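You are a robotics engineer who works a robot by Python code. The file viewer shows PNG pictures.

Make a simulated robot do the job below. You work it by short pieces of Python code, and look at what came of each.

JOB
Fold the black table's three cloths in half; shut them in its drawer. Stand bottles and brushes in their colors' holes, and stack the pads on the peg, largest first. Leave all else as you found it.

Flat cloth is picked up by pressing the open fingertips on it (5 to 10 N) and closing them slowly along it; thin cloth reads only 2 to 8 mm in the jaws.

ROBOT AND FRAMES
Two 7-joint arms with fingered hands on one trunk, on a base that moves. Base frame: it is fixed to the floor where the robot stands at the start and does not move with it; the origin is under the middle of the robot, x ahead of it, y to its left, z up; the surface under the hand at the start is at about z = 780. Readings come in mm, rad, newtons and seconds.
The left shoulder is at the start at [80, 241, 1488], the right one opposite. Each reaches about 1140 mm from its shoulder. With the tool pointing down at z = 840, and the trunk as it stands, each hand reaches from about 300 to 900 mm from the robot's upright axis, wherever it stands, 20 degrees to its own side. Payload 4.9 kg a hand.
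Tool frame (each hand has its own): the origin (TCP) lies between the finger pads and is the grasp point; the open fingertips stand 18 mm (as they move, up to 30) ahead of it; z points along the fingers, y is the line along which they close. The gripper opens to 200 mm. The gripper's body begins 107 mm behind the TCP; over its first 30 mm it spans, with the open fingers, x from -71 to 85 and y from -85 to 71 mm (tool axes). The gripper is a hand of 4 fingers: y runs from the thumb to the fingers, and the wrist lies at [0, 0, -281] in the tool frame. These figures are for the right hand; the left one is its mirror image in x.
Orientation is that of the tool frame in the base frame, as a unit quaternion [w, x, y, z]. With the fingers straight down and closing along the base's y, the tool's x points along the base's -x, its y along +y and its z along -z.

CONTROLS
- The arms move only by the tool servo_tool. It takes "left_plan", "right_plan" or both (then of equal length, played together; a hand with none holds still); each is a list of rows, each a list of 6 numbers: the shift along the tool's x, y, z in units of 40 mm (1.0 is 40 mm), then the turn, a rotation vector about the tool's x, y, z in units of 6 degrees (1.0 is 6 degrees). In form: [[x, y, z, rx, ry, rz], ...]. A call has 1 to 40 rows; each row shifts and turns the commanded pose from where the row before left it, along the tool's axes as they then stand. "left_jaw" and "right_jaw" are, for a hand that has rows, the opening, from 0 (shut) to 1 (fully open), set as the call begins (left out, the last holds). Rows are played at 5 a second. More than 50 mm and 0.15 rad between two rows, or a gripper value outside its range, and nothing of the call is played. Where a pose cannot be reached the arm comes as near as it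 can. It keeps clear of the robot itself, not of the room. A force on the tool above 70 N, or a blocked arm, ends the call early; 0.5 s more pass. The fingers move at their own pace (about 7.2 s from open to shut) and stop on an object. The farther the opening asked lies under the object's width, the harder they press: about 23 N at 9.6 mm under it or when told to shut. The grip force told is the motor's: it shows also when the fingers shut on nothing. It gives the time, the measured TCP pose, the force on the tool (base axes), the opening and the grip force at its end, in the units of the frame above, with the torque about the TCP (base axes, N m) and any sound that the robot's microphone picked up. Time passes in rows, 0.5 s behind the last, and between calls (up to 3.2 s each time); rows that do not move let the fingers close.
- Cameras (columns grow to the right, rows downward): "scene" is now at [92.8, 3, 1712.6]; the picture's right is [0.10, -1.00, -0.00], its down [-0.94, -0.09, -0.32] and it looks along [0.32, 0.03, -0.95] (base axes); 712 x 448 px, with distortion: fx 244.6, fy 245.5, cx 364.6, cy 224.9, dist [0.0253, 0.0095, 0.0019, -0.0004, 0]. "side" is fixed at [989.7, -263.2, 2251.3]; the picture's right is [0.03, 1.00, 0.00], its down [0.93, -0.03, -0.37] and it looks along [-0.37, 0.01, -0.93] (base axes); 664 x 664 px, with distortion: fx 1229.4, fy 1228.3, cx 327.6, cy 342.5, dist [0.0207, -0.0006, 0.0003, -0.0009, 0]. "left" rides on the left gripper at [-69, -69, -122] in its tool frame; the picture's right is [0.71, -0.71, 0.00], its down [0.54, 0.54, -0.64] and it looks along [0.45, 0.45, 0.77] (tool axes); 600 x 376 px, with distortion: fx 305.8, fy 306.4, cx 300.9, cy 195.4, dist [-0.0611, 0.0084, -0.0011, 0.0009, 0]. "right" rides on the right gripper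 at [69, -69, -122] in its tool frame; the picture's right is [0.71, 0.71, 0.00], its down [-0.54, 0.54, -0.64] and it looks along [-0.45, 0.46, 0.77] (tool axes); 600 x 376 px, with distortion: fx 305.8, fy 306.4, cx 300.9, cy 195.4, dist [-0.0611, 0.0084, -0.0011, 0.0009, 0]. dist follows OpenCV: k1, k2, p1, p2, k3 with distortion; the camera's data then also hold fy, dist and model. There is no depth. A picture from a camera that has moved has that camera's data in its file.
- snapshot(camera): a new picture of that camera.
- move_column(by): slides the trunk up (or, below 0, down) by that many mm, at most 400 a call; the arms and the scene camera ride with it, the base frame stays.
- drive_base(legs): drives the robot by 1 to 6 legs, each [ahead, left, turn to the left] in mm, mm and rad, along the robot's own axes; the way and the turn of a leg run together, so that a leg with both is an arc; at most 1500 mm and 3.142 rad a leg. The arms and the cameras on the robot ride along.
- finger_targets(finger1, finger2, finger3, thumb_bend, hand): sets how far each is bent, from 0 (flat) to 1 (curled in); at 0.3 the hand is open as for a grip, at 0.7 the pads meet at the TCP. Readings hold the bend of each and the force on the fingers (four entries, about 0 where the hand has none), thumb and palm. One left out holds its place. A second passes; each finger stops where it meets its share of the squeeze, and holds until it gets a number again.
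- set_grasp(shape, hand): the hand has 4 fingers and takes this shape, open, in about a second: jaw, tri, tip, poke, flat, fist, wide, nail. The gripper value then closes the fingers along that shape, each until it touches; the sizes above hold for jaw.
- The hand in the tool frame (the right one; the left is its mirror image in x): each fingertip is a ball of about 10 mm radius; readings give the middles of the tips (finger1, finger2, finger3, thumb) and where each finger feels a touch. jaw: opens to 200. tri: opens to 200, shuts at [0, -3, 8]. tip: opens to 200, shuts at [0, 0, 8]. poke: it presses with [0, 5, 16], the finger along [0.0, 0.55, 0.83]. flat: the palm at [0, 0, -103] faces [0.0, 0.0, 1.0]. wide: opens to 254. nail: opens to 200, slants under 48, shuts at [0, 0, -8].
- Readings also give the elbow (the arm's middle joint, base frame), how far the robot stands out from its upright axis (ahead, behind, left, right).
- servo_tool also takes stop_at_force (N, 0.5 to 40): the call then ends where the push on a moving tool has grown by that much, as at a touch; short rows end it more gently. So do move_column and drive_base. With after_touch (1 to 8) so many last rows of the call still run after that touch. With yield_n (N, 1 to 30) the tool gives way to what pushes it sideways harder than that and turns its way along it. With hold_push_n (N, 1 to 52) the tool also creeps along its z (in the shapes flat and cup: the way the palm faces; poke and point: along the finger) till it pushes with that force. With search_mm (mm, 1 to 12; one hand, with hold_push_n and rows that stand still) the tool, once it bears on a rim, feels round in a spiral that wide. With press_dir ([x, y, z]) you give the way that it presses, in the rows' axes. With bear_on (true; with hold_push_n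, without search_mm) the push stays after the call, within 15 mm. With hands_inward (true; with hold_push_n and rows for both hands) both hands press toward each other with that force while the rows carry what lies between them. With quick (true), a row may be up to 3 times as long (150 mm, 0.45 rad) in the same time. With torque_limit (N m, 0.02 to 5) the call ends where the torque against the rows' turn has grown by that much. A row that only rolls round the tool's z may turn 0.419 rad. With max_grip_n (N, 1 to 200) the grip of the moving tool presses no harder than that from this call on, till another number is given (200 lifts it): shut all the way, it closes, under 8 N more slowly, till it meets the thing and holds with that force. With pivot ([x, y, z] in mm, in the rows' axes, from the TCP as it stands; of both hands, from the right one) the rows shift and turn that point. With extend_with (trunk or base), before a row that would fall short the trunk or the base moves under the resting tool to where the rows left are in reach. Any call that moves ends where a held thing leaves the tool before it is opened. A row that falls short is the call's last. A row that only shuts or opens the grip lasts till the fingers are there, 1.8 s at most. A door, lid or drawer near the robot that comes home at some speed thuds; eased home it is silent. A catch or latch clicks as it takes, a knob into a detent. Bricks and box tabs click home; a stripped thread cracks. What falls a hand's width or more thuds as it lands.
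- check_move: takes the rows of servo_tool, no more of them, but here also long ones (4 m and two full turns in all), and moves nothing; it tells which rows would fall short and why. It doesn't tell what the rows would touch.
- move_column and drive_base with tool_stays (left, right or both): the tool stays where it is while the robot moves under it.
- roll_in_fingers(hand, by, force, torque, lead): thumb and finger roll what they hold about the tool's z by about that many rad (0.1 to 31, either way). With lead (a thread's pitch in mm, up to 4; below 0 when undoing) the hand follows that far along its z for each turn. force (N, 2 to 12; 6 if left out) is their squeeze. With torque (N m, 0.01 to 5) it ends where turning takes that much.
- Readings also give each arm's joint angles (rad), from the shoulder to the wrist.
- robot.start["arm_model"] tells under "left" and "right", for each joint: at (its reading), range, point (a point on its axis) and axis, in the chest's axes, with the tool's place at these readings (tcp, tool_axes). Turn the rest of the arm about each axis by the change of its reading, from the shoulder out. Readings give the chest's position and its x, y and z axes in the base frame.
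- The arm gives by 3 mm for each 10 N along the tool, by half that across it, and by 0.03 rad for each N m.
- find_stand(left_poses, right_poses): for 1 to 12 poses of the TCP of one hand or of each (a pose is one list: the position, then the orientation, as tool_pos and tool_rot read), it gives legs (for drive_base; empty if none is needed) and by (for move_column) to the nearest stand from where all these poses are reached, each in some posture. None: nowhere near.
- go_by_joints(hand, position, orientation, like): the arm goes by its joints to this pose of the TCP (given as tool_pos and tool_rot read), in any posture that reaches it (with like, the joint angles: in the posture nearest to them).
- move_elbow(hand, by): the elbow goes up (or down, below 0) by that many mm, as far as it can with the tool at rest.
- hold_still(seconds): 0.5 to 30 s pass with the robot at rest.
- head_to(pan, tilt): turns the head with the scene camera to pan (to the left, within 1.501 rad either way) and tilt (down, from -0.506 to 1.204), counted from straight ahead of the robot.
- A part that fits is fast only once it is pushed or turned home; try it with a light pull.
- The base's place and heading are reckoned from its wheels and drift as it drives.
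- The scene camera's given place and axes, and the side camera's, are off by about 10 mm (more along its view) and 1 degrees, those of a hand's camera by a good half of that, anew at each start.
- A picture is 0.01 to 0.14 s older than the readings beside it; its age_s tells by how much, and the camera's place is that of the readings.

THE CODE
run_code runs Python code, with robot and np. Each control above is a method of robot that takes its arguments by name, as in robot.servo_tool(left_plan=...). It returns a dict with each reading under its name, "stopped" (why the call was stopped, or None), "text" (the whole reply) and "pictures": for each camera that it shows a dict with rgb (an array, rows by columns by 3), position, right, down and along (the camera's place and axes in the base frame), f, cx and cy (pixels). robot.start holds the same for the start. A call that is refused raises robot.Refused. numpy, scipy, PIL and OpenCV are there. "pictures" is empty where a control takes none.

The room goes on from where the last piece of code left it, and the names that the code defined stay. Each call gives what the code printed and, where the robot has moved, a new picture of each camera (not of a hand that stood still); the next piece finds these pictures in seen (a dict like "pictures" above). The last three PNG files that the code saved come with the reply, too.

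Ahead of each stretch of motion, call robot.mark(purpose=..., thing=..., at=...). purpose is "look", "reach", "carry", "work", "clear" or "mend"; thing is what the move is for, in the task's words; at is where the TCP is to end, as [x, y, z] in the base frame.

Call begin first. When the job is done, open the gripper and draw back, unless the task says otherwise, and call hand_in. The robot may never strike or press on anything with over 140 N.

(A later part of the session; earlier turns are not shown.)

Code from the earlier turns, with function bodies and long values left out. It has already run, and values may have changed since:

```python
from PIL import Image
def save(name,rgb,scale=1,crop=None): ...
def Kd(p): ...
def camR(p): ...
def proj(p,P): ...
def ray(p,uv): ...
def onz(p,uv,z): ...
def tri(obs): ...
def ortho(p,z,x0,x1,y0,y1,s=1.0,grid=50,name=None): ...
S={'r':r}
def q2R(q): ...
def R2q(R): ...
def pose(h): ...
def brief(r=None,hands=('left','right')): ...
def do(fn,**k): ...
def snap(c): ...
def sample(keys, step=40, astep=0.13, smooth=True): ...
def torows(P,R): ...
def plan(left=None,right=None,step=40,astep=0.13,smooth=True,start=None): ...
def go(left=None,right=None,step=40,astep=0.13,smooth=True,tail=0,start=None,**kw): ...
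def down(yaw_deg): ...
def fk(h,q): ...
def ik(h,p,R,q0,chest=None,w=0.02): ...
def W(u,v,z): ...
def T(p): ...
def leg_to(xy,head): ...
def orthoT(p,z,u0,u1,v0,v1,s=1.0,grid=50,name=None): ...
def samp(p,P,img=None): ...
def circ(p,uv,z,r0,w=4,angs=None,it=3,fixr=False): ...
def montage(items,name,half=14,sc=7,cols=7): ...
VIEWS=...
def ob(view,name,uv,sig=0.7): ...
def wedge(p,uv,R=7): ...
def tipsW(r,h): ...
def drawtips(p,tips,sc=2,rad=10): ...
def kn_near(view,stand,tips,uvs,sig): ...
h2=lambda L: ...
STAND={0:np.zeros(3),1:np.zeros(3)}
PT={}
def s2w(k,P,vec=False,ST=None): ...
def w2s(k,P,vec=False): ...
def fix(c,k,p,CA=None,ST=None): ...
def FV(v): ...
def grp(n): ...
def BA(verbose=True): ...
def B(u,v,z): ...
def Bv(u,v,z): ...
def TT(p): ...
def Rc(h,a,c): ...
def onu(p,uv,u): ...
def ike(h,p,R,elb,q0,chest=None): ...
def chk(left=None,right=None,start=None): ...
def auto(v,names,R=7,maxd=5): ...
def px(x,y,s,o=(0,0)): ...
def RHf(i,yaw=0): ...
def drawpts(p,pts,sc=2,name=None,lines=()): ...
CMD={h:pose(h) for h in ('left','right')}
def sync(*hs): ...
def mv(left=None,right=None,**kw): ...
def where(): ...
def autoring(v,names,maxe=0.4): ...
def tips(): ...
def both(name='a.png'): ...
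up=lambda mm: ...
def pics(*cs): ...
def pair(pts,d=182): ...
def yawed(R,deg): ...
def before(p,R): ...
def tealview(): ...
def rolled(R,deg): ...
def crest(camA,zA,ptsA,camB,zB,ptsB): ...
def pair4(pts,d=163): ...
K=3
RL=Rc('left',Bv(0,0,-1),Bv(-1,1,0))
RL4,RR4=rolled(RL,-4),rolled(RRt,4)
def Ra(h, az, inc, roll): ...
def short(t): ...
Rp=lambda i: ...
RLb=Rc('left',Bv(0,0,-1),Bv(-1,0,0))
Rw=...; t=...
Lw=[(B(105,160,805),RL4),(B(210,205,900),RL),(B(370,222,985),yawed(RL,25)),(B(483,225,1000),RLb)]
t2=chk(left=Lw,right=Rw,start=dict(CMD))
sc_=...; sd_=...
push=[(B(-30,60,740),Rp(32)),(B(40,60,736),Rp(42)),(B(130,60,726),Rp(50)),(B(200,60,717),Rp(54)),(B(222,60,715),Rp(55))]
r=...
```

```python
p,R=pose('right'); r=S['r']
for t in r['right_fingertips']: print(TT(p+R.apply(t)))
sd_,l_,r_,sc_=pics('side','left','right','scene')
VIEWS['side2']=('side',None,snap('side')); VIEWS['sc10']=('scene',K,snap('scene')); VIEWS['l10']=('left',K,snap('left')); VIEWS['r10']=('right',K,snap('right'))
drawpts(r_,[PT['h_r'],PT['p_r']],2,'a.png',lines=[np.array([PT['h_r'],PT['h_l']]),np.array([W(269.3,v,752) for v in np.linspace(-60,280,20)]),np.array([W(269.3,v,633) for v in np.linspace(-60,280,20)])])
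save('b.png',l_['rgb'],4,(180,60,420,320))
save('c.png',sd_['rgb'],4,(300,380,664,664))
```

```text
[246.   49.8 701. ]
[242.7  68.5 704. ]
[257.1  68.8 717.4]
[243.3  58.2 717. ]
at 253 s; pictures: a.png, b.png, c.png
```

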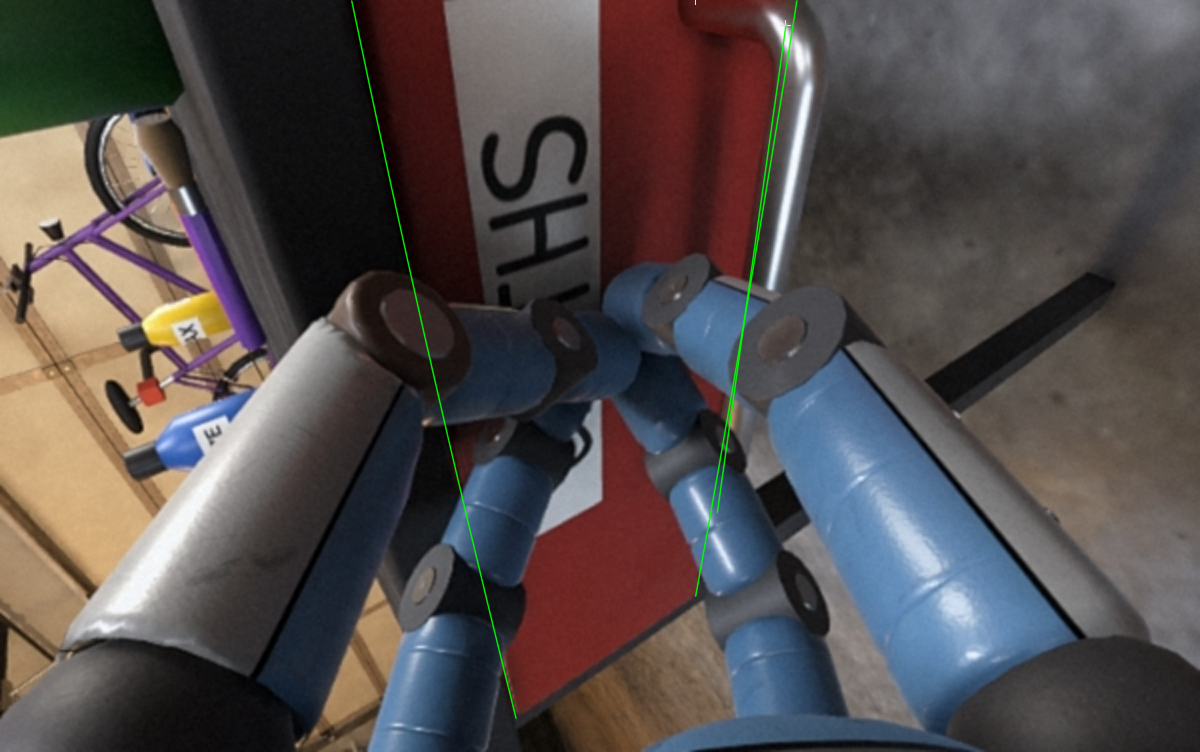

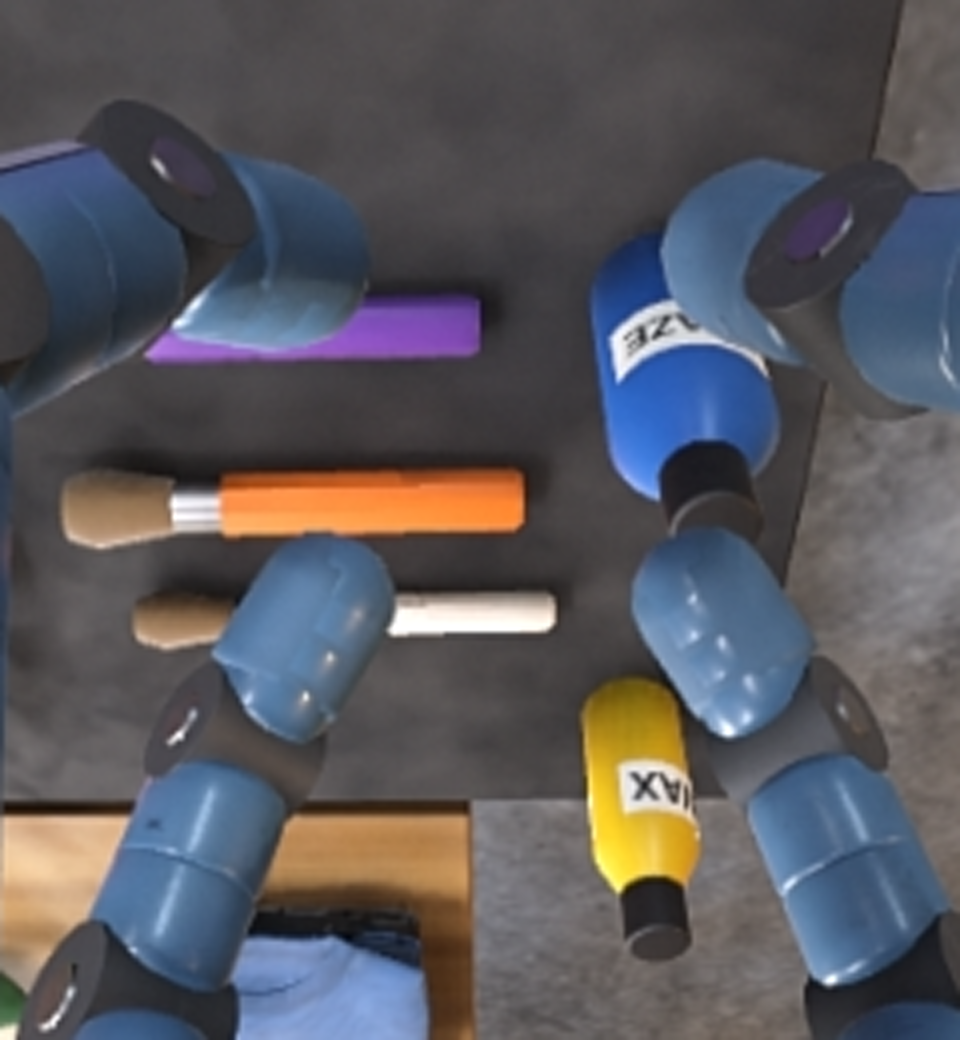

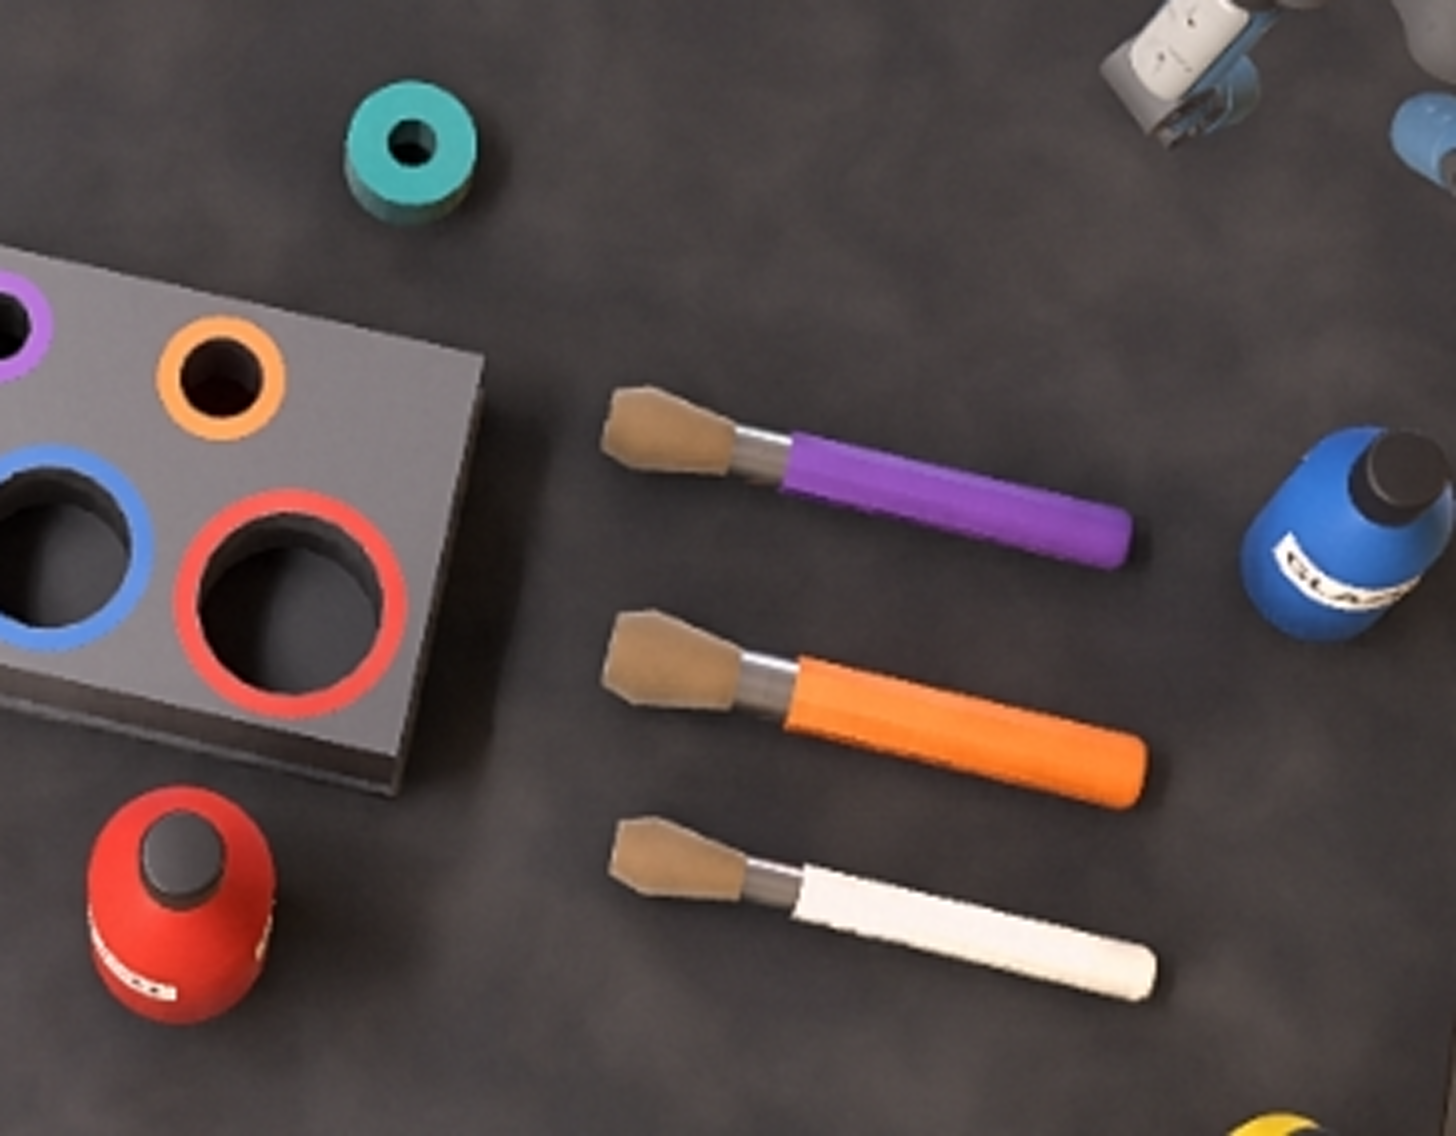

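```python
save('a.png',sc_['rgb'],8,(270,120,460,235))
save('b.png',sd_['rgb'],4,(0,250,480,640))
sd2,l10,r10,sc10=FV('side2'),FV('l10'),FV('r10'),FV('sc10')
s4=lambda x,y:px(x,y,4,(300,380)); l4=lambda x,y:px(x,y,4,(180,60))
for n,o in dict(blue=[(sd2,s4(1406,467)),(l10,l4(716,522)),(r10,px(130,464,2))],yellow=[(l10,l4(658,940)),(r10,px(124,338,2))]).items():
    X,e=tri(o); print(n,T(X).round(1),e)
for v in VIEWS: print(v,VIEWS[v][0],VIEWS[v][1],T(FV(v)['position']).round(0))
```

```text
blue [576.2 277.6 899. ] [1.4, 1.3, 2.6]
yellow [775.4 281.6 892.8] [1.4, 1.4]
side1 side None [1009.   20. 2255.]
sc0 scene 0 [  84.   26. 1718.]
r0 right 0 [ 532. -191.  991.]
l0 left 0 [ 564.  299. 1028.]
scp scene 0 [  67.  -69. 1745.]
sc1 scene 1 [-216. -108. 1733.]
r1 right 1 [  96. -423. 1135.]
l1 left 1 [ 224.   70. 1140.]
l2 left 1 [ 43. 220. 998.]
sc2 scene 1 [-218. -106. 1733.]
l5 left 1 [344. 299. 986.]
r5 right 1 [351. -20. 980.]
l7 left 2 [ 346. -345. 1069.]
r7 right 2 [ 351. -663. 1063.]
sc7 scene 2 [-177. -148. 1654.]
l6 left 1 [352. -16. 989.]
r6 right 1 [ 344. -337.  984.]
sc8 scene 3 [-209. -106. 1654.]
l8 left 3 [ 334. -101. 1081.]
r8 right 3 [ 448. -399. 1074.]
sc9 scene 3 [-213. -102. 1654.]
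l10 left 3 [ 383.  222. 1131.]
side2 side None [1009.   20. 2255.]
sc10 scene 3 [-211. -101. 1654.]
r10 right 3 [143. -37. 787.]
at 253 s; pictures: a.png, b.png
```

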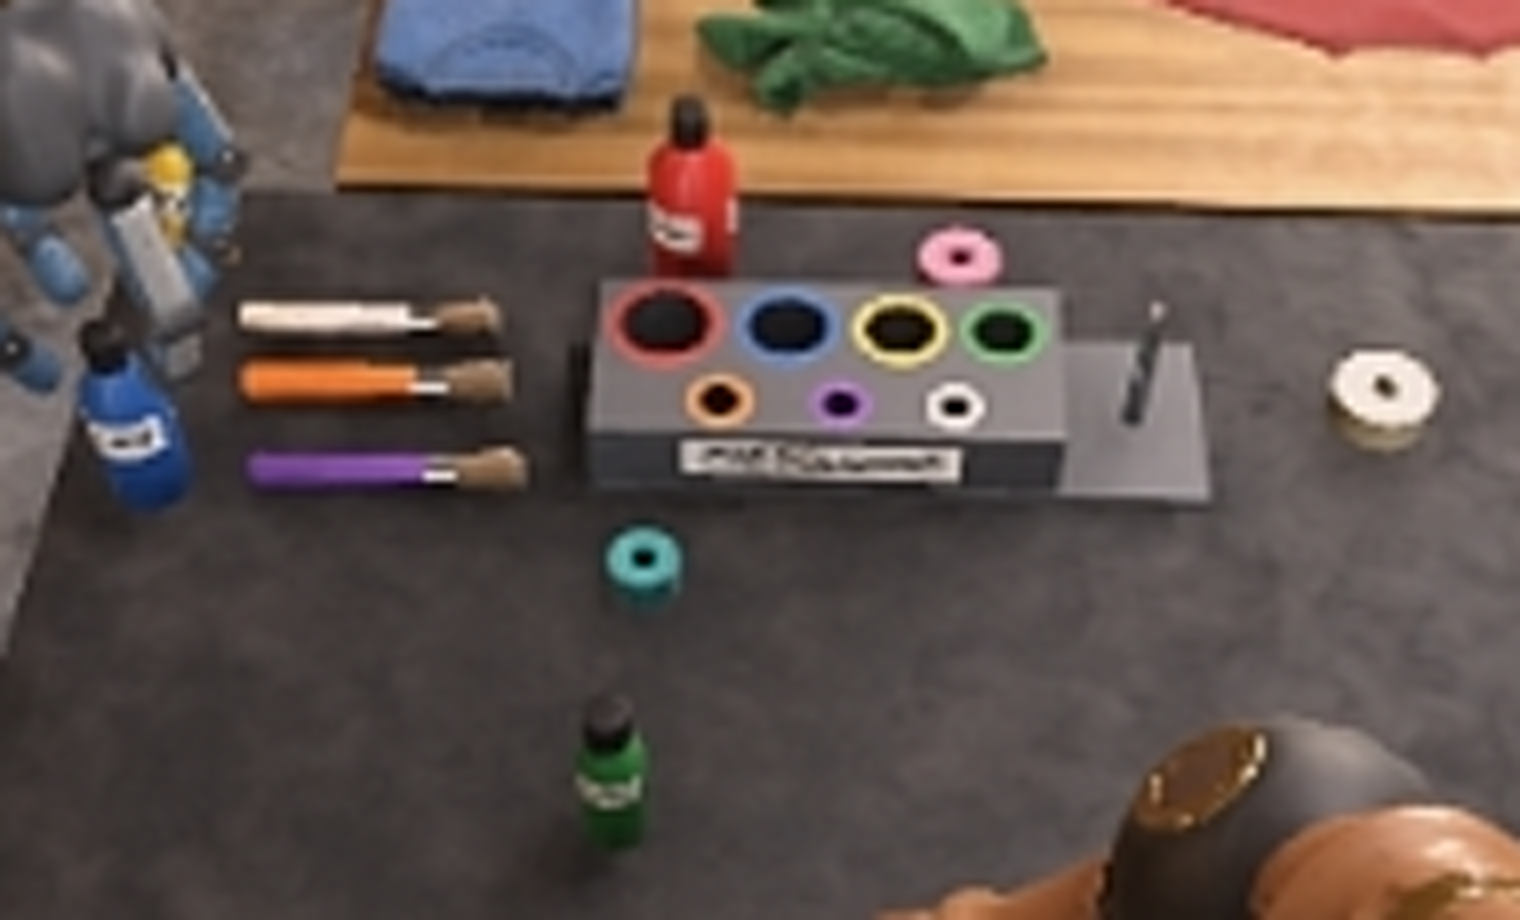

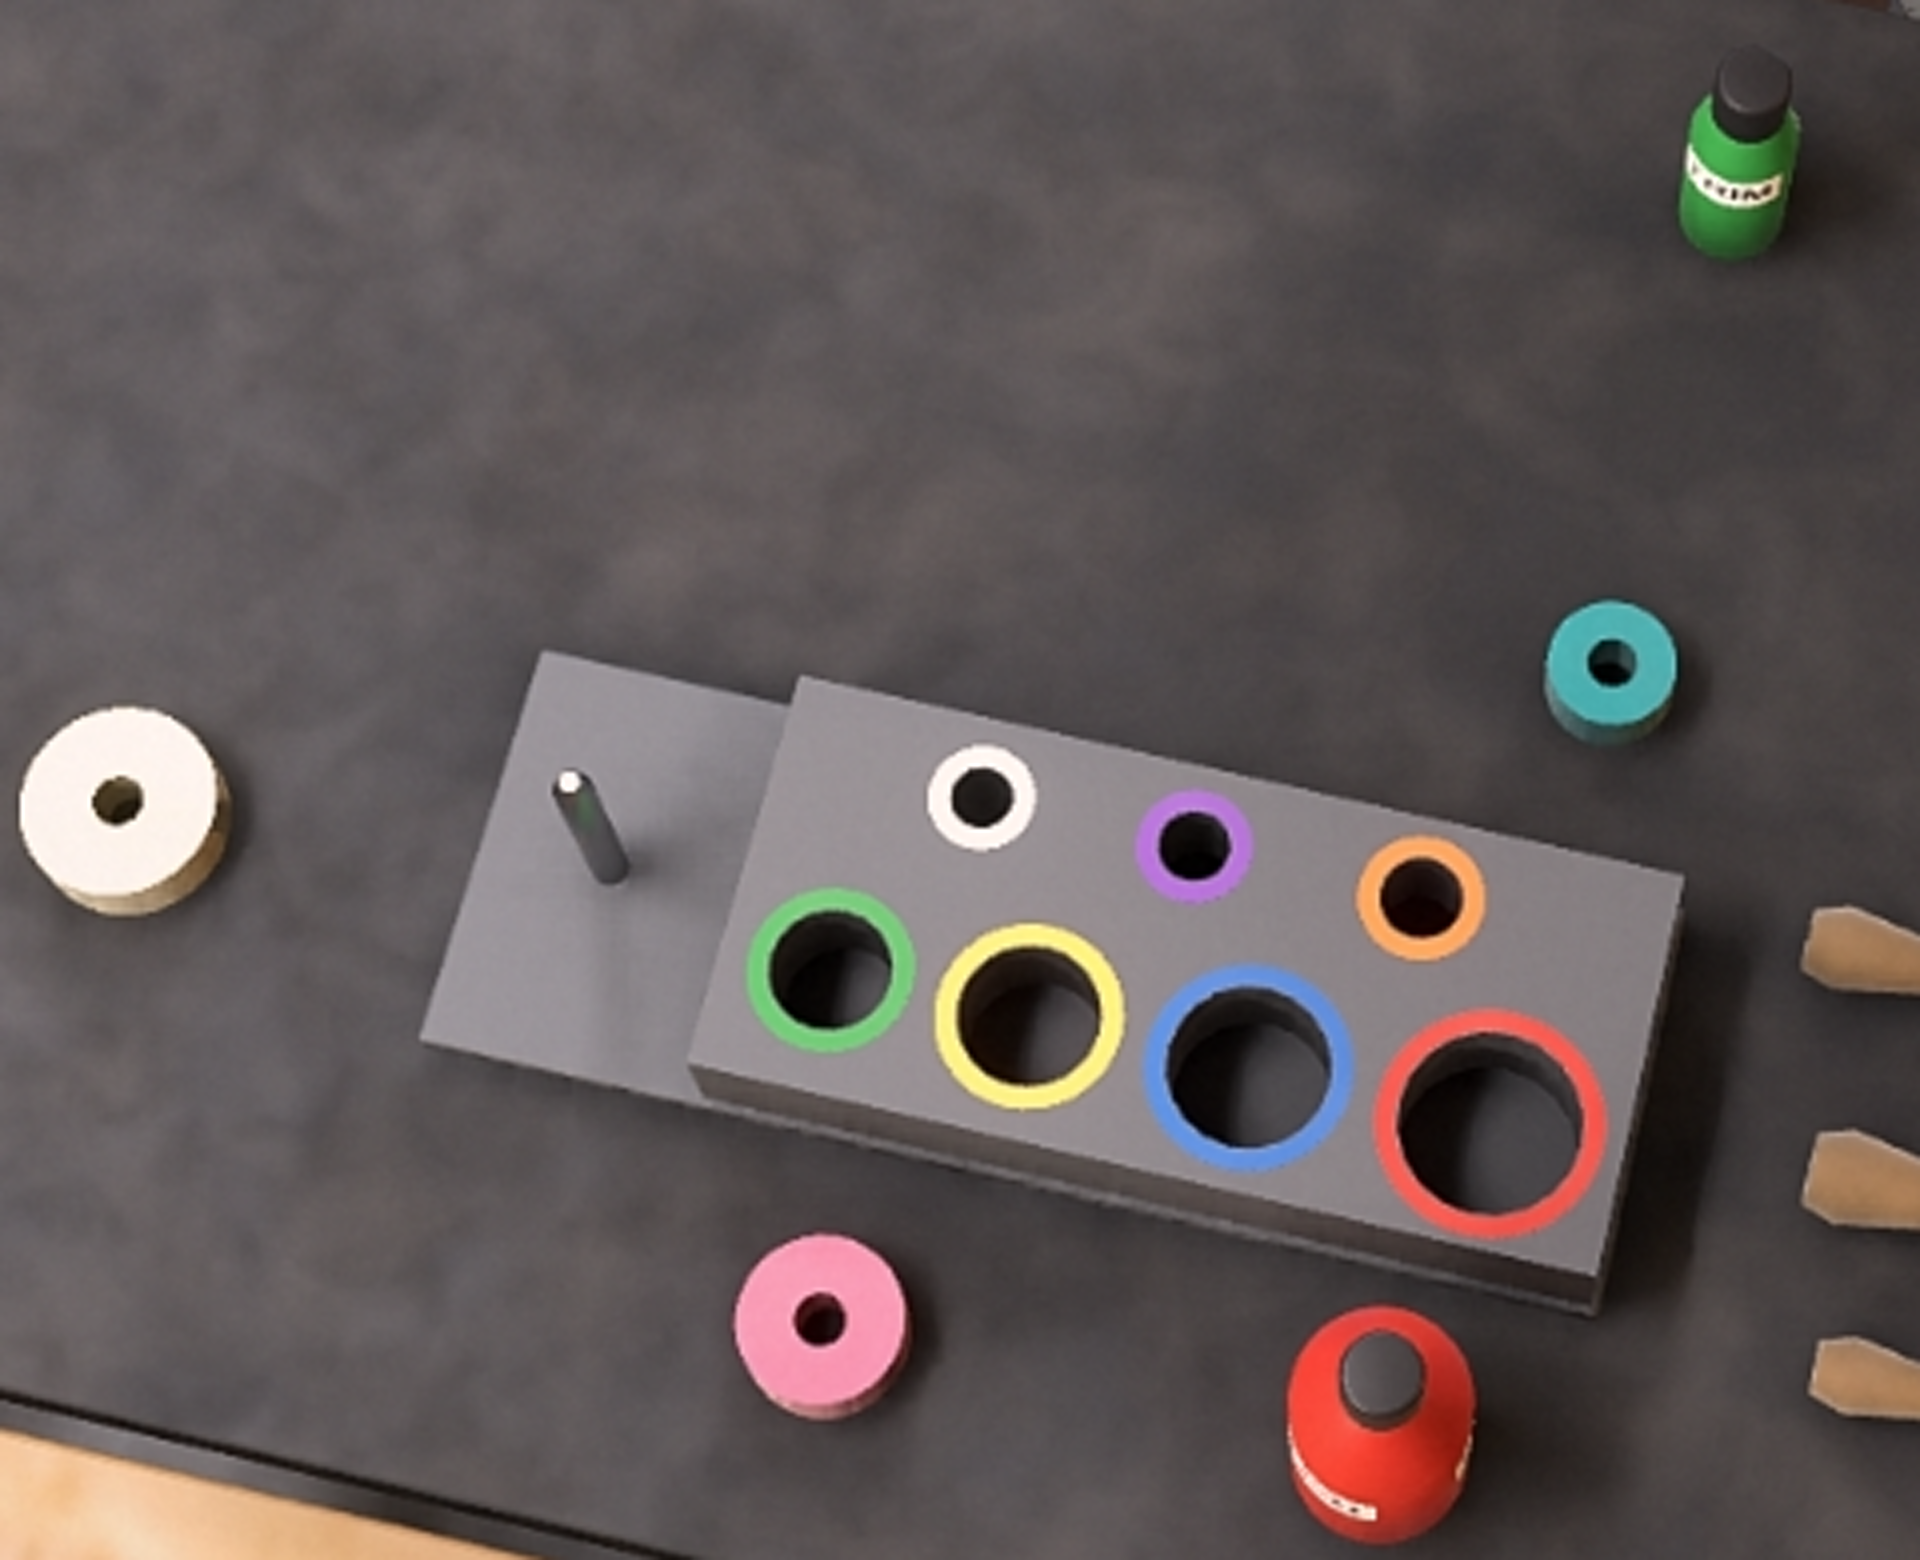

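```python
sb=lambda x,y:px(x,y,4,(0,250)); ca=lambda x,y:px(x,y,8,(270,120))
l8,r8=FV('l8'),FV('r8')
OBJ={}
for n,o in dict(pad_white=[(sd2,sb(118,801)),(sc10,ca(1386,386))],pad_pink=[(sd2,sb(820,1319)),(sc10,ca(960,257)),(r8,px(286,468,2))],pad_teal=[(sd2,sb(1612,662)),(sc10,ca(644,557)),(l8,px(952,183,2))],
                red=[(sd2,sb(1382,1371)),(sc10,ca(689,104))],green=[(sd2,sb(1755,77)),(sc10,ca(608,703))],peg=[(sd2,sb(569,780)),(sc10,ca(1156,310))],
                blue=[(sd2,s4(1406,467)),(l10,l4(716,522)),(r10,px(130,464,2))],yellow=[(l10,l4(658,940)),(r10,px(124,338,2))]).items():
    X,e=tri(o); OBJ[n]=T(X); print(n,T(X).round(1),e)
def wid(p,a,b,z):
    A=onz(p,a,z)[0]; B_=onz(p,b,z)[0]; return round(float(np.linalg.norm(A-B_)),1)
print('pads D',wid(sd2,sb(20,805),sb(216,797),805),wid(sd2,sb(735,1319),sb(906,1319),805),wid(sd2,sb(1547,662),sb(1677,662),805))
print('pad hole',wid(sd2,sb(92,801),sb(144,801),805),wid(sd2,sb(794,1319),sb(846,1319),805),'peg',wid(sd2,sb(573,836),sb(606,823),830))
print('caps',wid(sd2,sb(1340,1375),sb(1424,1375),903),wid(sd2,sb(1716,80),sb(1792,85),886))
print('bodies',wid(sd2,sb(1288,1410),sb(1476,1410),855),wid(sd2,sb(1683,160),sb(1795,172),835))
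print('holes',wid(sd2,sb(1397,1123),sb(1584,1123),830.6),wid(sd2,sb(1167,1068),sb(1333,1068),830.6),wid(sd2,sb(958,1016),sb(1102,1016),830.6),wid(sd2,sb(768,970),sb(894,970),830.6),
      wid(sd2,sb(1380,898),sb(1463,898),830.6),wid(sd2,sb(1158,846),sb(1231,846),830.6),wid(sd2,sb(950,797),sb(1014,797),830.6))
def ringpts(c,r,z,n=48): return np.array([W(c[0]+r*np.cos(a),c[1]+r*np.sin(a),z) for a in np.linspace(0,2*np.pi,n)])
def overlay(p,lines,sc=4,crop=None,pts=()):
    im=drawpts(p,list(pts),sc,None,lines)
    if crop: im=im[crop[1]*sc:crop[3]*sc,crop[0]*sc:crop[2]*sc]
    return im
def botlines(c,R,top,rc=11.5,base=781): return [ringpts(c,rc,top),ringpts(c,rc,top-18),ringpts(c,R,top-40),ringpts(c,R,base+2)]
Ls=botlines(OBJ['blue'],23,899)+botlines(OBJ['yellow'],20,893)+botlines(OBJ['red'],26,OBJ['red'][2])+botlines(T(PT['cap_green']),17,886)
Image.fromarray(overlay(l10,Ls,5,(290,90,420,320))).save('a.png')
Image.fromarray(overlay(sd2,Ls,4,(300,240,664,664))).save('b.png')
Image.fromarray(np.hstack([overlay(FV('l6'),Ls,2),overlay(FV('r5'),Ls,2)])).save('c.png')
```

```text
pad_white [ 662.8 -455.2  801.8] [0.0, 0.0]
pad_pink [ 766.7 -201.3  801.9] [0.1, 0.2, 0.2]
pad_teal [512.6 -16.8 802.6] [0.1, 0.2, 0.2]
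red [763.5 -32.2 912.3] [0.3, 0.3]
green [347.1 -12.9 889.4] [0.9, 0.9]
peg [ 643.7 -303.9  874.6] [0.9, 0.9]
blue [576.2 277.6 899. ] [1.4, 1.3, 2.6]
yellow [775.4 281.6 892.8] [1.4, 1.4]
pads D 60.0 50.5 40.4
pad hole 16.0 15.3 peg 10.5
caps 23.0 23.4
bodies 53.2 35.6
holes 55.0 49.1 42.8 37.6 24.9 22.0 19.3
at 253 s; pictures: a.png, b.png
```

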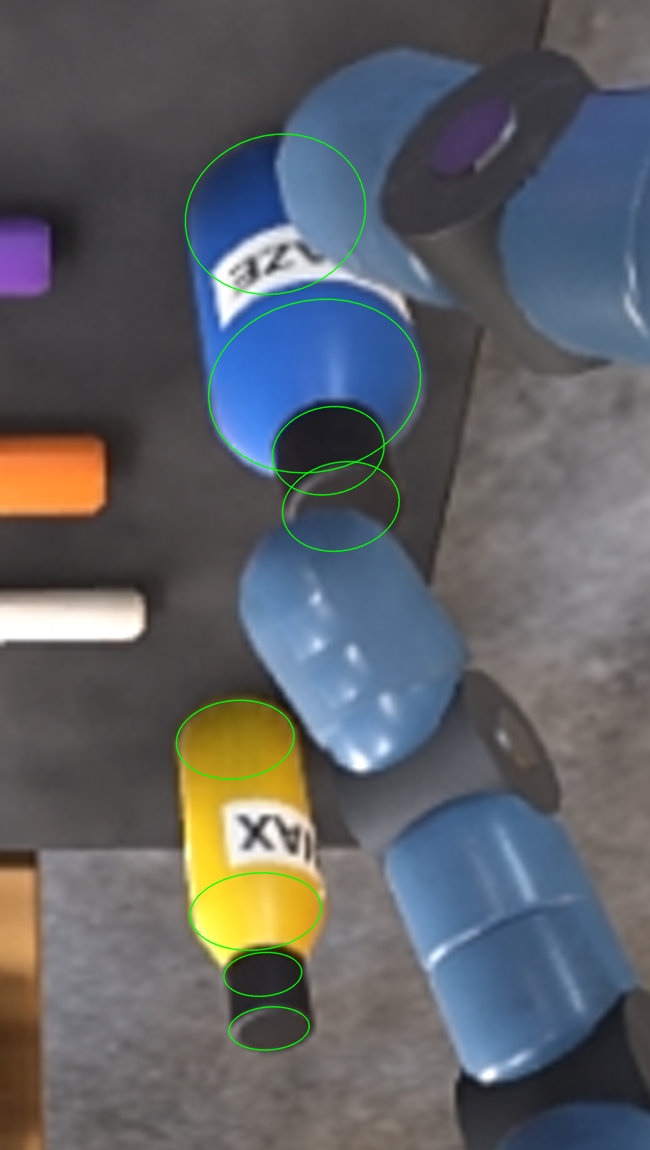

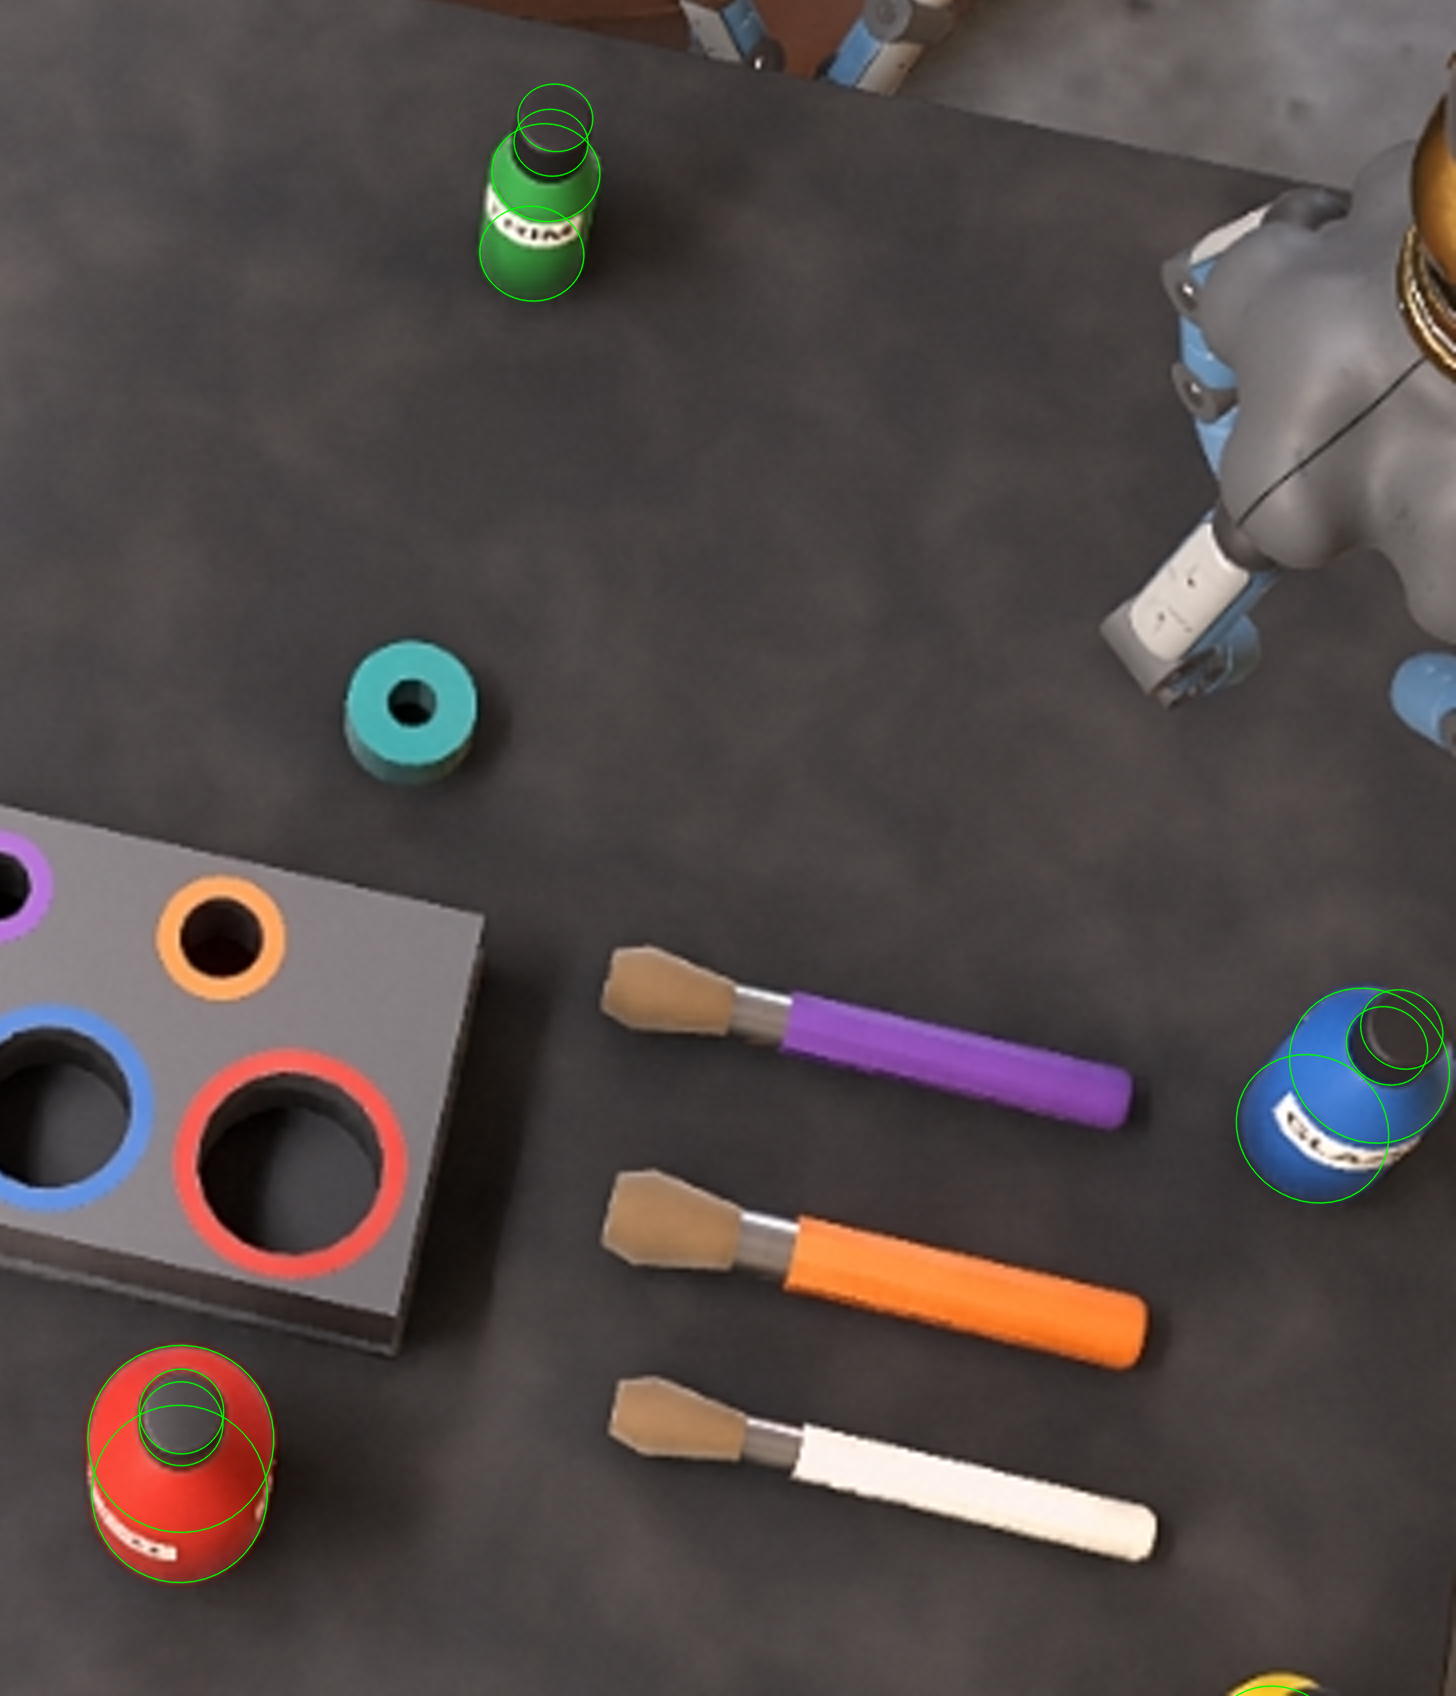

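```python
RRs=Rc('right',Bv(0,0,-1),Bv(0,-1,0))
g=np.array([346,-12.4])
Rw=[(B(212,57,730),Rp(52)),(B(195,35,835),Rp(32)),(B(275,2,925),Rp(10)),(B(g[0],g[1],932),RRs),(B(g[0],g[1],912),RRs)]
t=chk(right=Rw,start=dict(CMD)); print(short(t))
if 'every row' in t:
    robot.mark(purpose='reach',thing='green bottle',at=[float(x) for x in B(g[0],g[1],886)])
    r=mv(right=Rw,step=[25,40,40,35,15],astep=0.13,right_jaw=0.24,max_grip_n=12)
    where(); print(r['right_fingertips'])
    VIEWS['r11']=('right',K,snap('right'))
    Image.fromarray(overlay(FV('r11'),botlines(g,17.5,887.5),3,(100,0,500,376))).save('a.png')
    sc_,=pics('scene')
    Image.fromarray(overlay(sc_,[np.array([PT['h_r'],PT['h_l']])],6,(250,200,400,290),[PT['d_br']])).save('b.png')
```

```text
every row is in reach
t 255.5 stopped: None chest z 1409.8
  left at [ 482.7  226.  1000.6] cmd [ 483.  225. 1000.] rot err 0.2 F [0.5 1.1 0.8] open 59.4 grip 0.0 ff [0.0, 0.1, 0.1, 0.0, 0.0, 0.1]
      q [0.709, 1.21, -1.344, 1.288, 1.157, -1.669, -0.288] elbow [  94.3  386.6 1261. ]
  right at [348.3 -13.2 912. ] cmd [346.  -12.4 912. ] rot err 0.3 F [ 0.2 -1.2  1.5] open 50.2 grip 0.1 ff [0.0, 0.0, 0.1, 0.0, 0.0, 0.0]
      q [0.232, 1.258, -1.684, 1.454, 1.262, -1.422, -1.07] elbow [ 186.7 -394.1 1268. ]
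[[34.2, -0.2, 7.0], [-0.6, 33.7, 8.0], [-34.3, 0.3, 8.2], [0.0, -34.0, 7.5]]
at 256 s; pictures: scene, right, side, a.png, b.png
```

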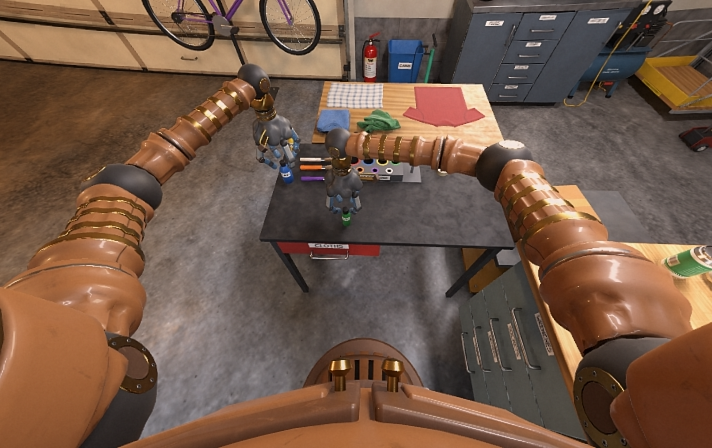

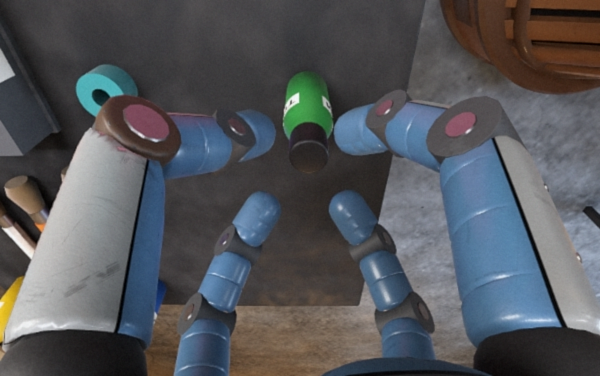

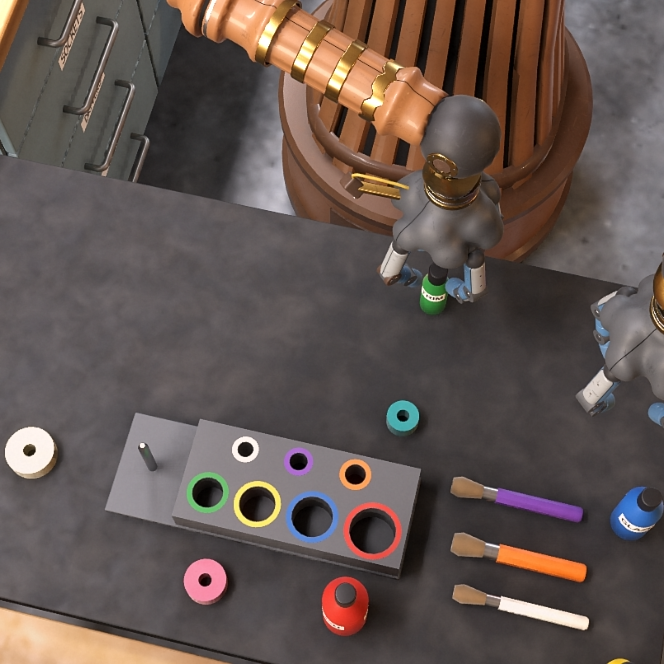

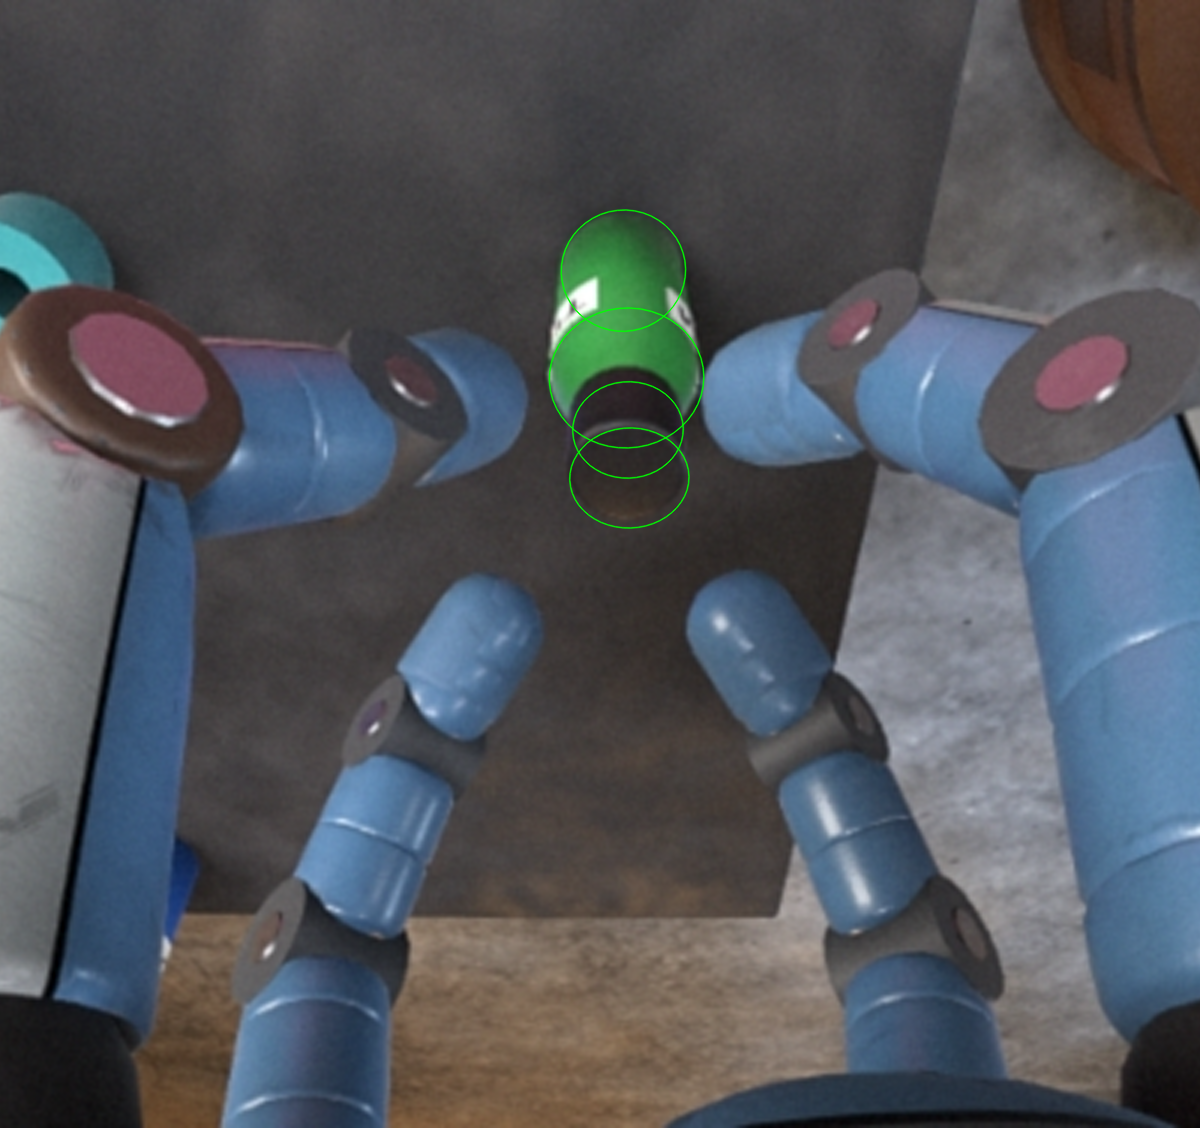

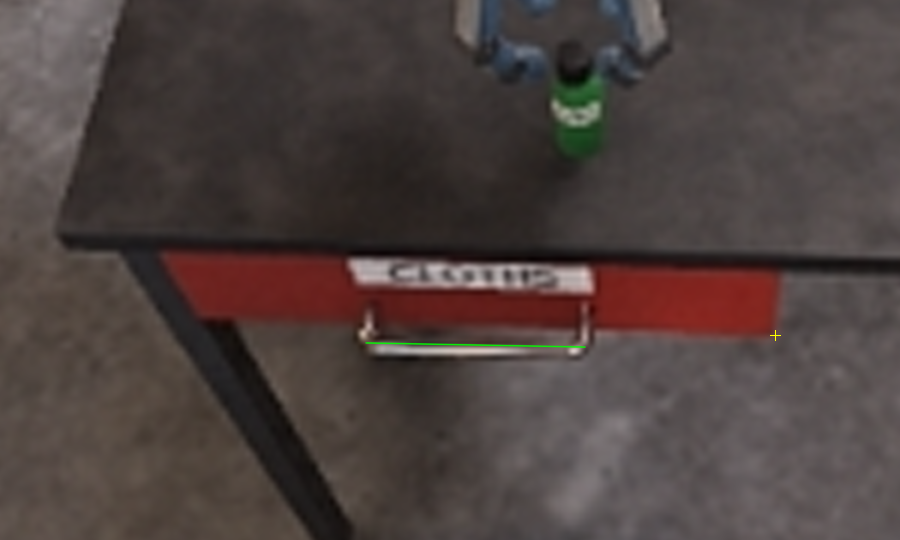

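```python
sync('right')
g=np.array([346.2,-12.4])
r=mv(right=[(B(g[0],g[1],884),RRs)],step=12,right_jaw=0.18)
r=do('servo_tool',right_plan=[[0]*6]*2,right_jaw=0.0,max_grip_n=14)
where(); print(r['right_fingertips'],r['right_touch'])
```

```text
t 258.1 stopped: None chest z 1409.7
  left at [ 482.8  226.  1000.5] cmd [ 483.  225. 1000.] rot err 0.2 F [0.5 1.1 0.7] open 59.4 grip 0.1 ff [0.0, 0.0, 0.0, 0.1, 0.1, 0.0]
      q [0.707, 1.21, -1.344, 1.288, 1.157, -1.669, -0.288] elbow [  94.3  386.6 1261. ]
  right at [345.9 -12.1 884.4] cmd [346.2 -12.4 884. ] rot err 0.3 F [-0.8 -1.9 -0.9] open 19.1 grip 14.3 ff [11.8, 13.1, 11.0, 0.0, 12.9, 0.0]
      q [0.223, 1.223, -1.702, 1.426, 1.23, -1.395, -1.079] elbow [ 182.2 -389.1 1253. ]
  ! right_touch: [[11.0, -1.5, 7.6], [-0.1, 12.5, 7.9], [-11.8, 0.4, 7.1], [-0.8, -12.3, 7.8]]
[[18.0, 0.4, 7.9], [-0.3, 18.4, 8.2], [-18.2, 0.4, 6.3], [-0.2, -17.6, 8.2]] [[11.0, -1.5, 7.6], [-0.1, 12.5, 7.9], [-11.8, 0.4, 7.1], [-0.8, -12.3, 7.8]]
at 258 s; pictures: scene, right, side
```

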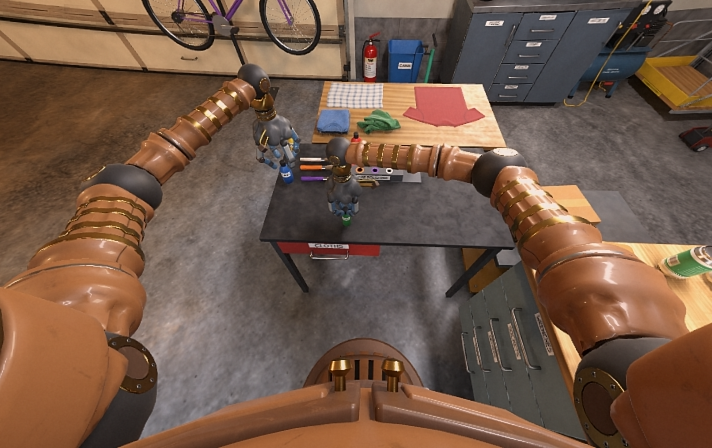

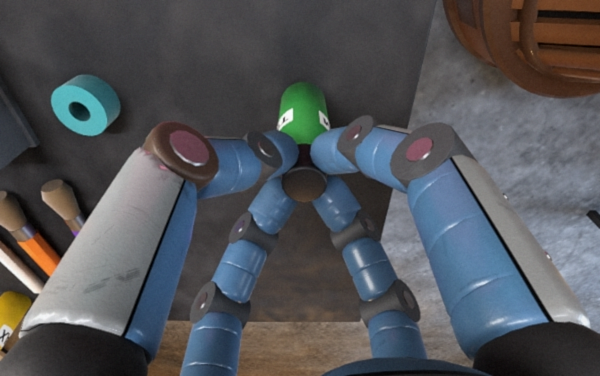

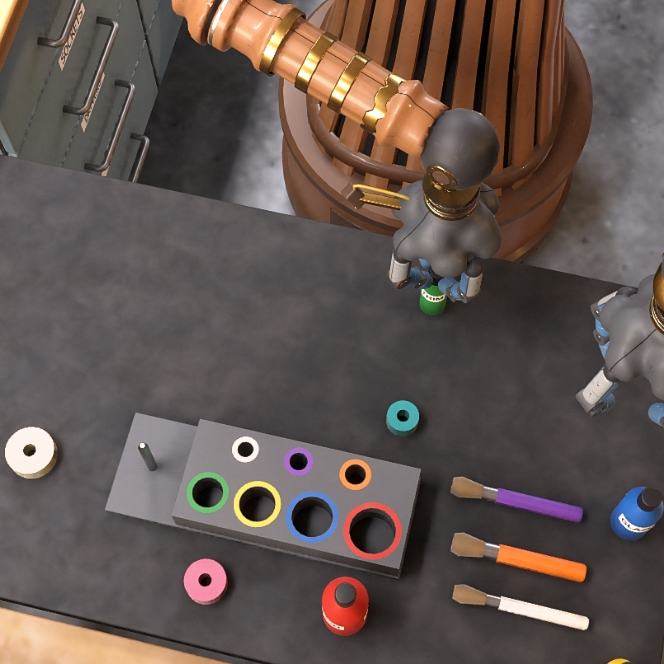

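```python
VIEWS['r12']=('right',K,snap('right'))
HOLE={n:T(PT['ring_'+n])[:2] for n in ('red','blue','yellow','green','orange','purple','white')}
bx=TT(np.r_[S['r']['robot x, y, heading'][:2],0]); print(bx)
d=np.array([-15,-42])-bx[:2]; print(d)
tg=HOLE['green']-d
Rw=[(B(g[0],g[1],925),RRs),(B(g[0]+3,g[1]-60,955),RRs),(B(tg[0],tg[1],960),RRs)]
t=chk(right=Rw,start=dict(CMD)); print(short(t))
if 'every row' in t:
    robot.mark(purpose='carry',thing='green bottle',at=[float(x) for x in B(*HOLE['green'],892)])
    r=mv(right=Rw,step=[18,30,35])
    where()
    if not r['stopped']:
        leg=leg_to(B(-15,-42,0),S['r']['robot x, y, heading'][2]); print(leg)
        r=do('drive_base',legs=[leg]); print(r['robot x, y, heading'])
        STAND[4]=STAND[3].copy(); K=4; sync(); where()
        for n,c in (('sc13','scene'),('l13','left'),('r13','right')): VIEWS[n]=(c,K,snap(c))
        both()
```

```text
[-319.5 -105.4    0. ]
[304.5  63.4]
every row is in reach
t 261.6 stopped: None chest z 1409.7
  left at [ 482.7  225.1 1000.9] cmd [ 483.  225. 1000.] rot err 0.1 F [ 0.9 -0.2  0.4] open 59.4 grip 0.0 ff [0.0, 0.0, 0.1, 0.0, 0.0, 0.1]
      q [0.709, 1.21, -1.344, 1.286, 1.157, -1.667, -0.29] elbow [  94.3  386.6 1261. ]
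  right at [ 365.9 -285.5  959.7] cmd [ 366.  -285.7  960. ] rot err 0.1 F [-2.6 -0.4 -0.4] open 19.1 grip 14.0 ff [11.2, 13.7, 11.1, 0.1, 13.4, 0.0]
      q [0.773, 1.342, -1.73, 1.731, 1.316, -1.45, -1.34] elbow [ 109.2 -611.8 1302. ]
  ! right_touch: [[11.3, -0.2, 8.3], [-0.5, 12.3, 7.0], [-12.2, 1.0, 7.0], [-0.7, -12.1, 8.5]]
[305.5602815060333, 57.89013619579113, 0.0]
[-40.4, -33.1, -0.26]
t 264.9 stopped: None chest z 1409.7
  left at [ 773.7  286.4 1000.2] cmd [ 773.7  286.4 1000.2] rot err 0.0 F [-0.1 -0.5  0.4] open 59.4 grip 0.0 ff [0.1, 0.0, 0.0, 0.0, 0.0, 0.1]
      q [0.707, 1.21, -1.344, 1.285, 1.157, -1.667, -0.29] elbow [ 386.   450.1 1261. ]
  right at [ 654.7 -223.9  959.1] cmd [ 654.7 -223.9  959.1] rot err 0.0 F [-1.8 -0.8  0.7] open 19.1 grip 14.2 ff [11.2, 13.6, 11.1, 0.0, 13.6, 0.1]
      q [0.773, 1.342, -1.73, 1.731, 1.316, -1.45, -1.342] elbow [ 396.  -549.7 1302. ]
  ! right_touch: [[11.3, 0.3, 7.9], [0.1, 12.0, 8.3], [-11.7, 0.9, 6.9], [-0.7, -11.6, 8.7]]
at 265 s; pictures: scene, right, left, side, a.png
```

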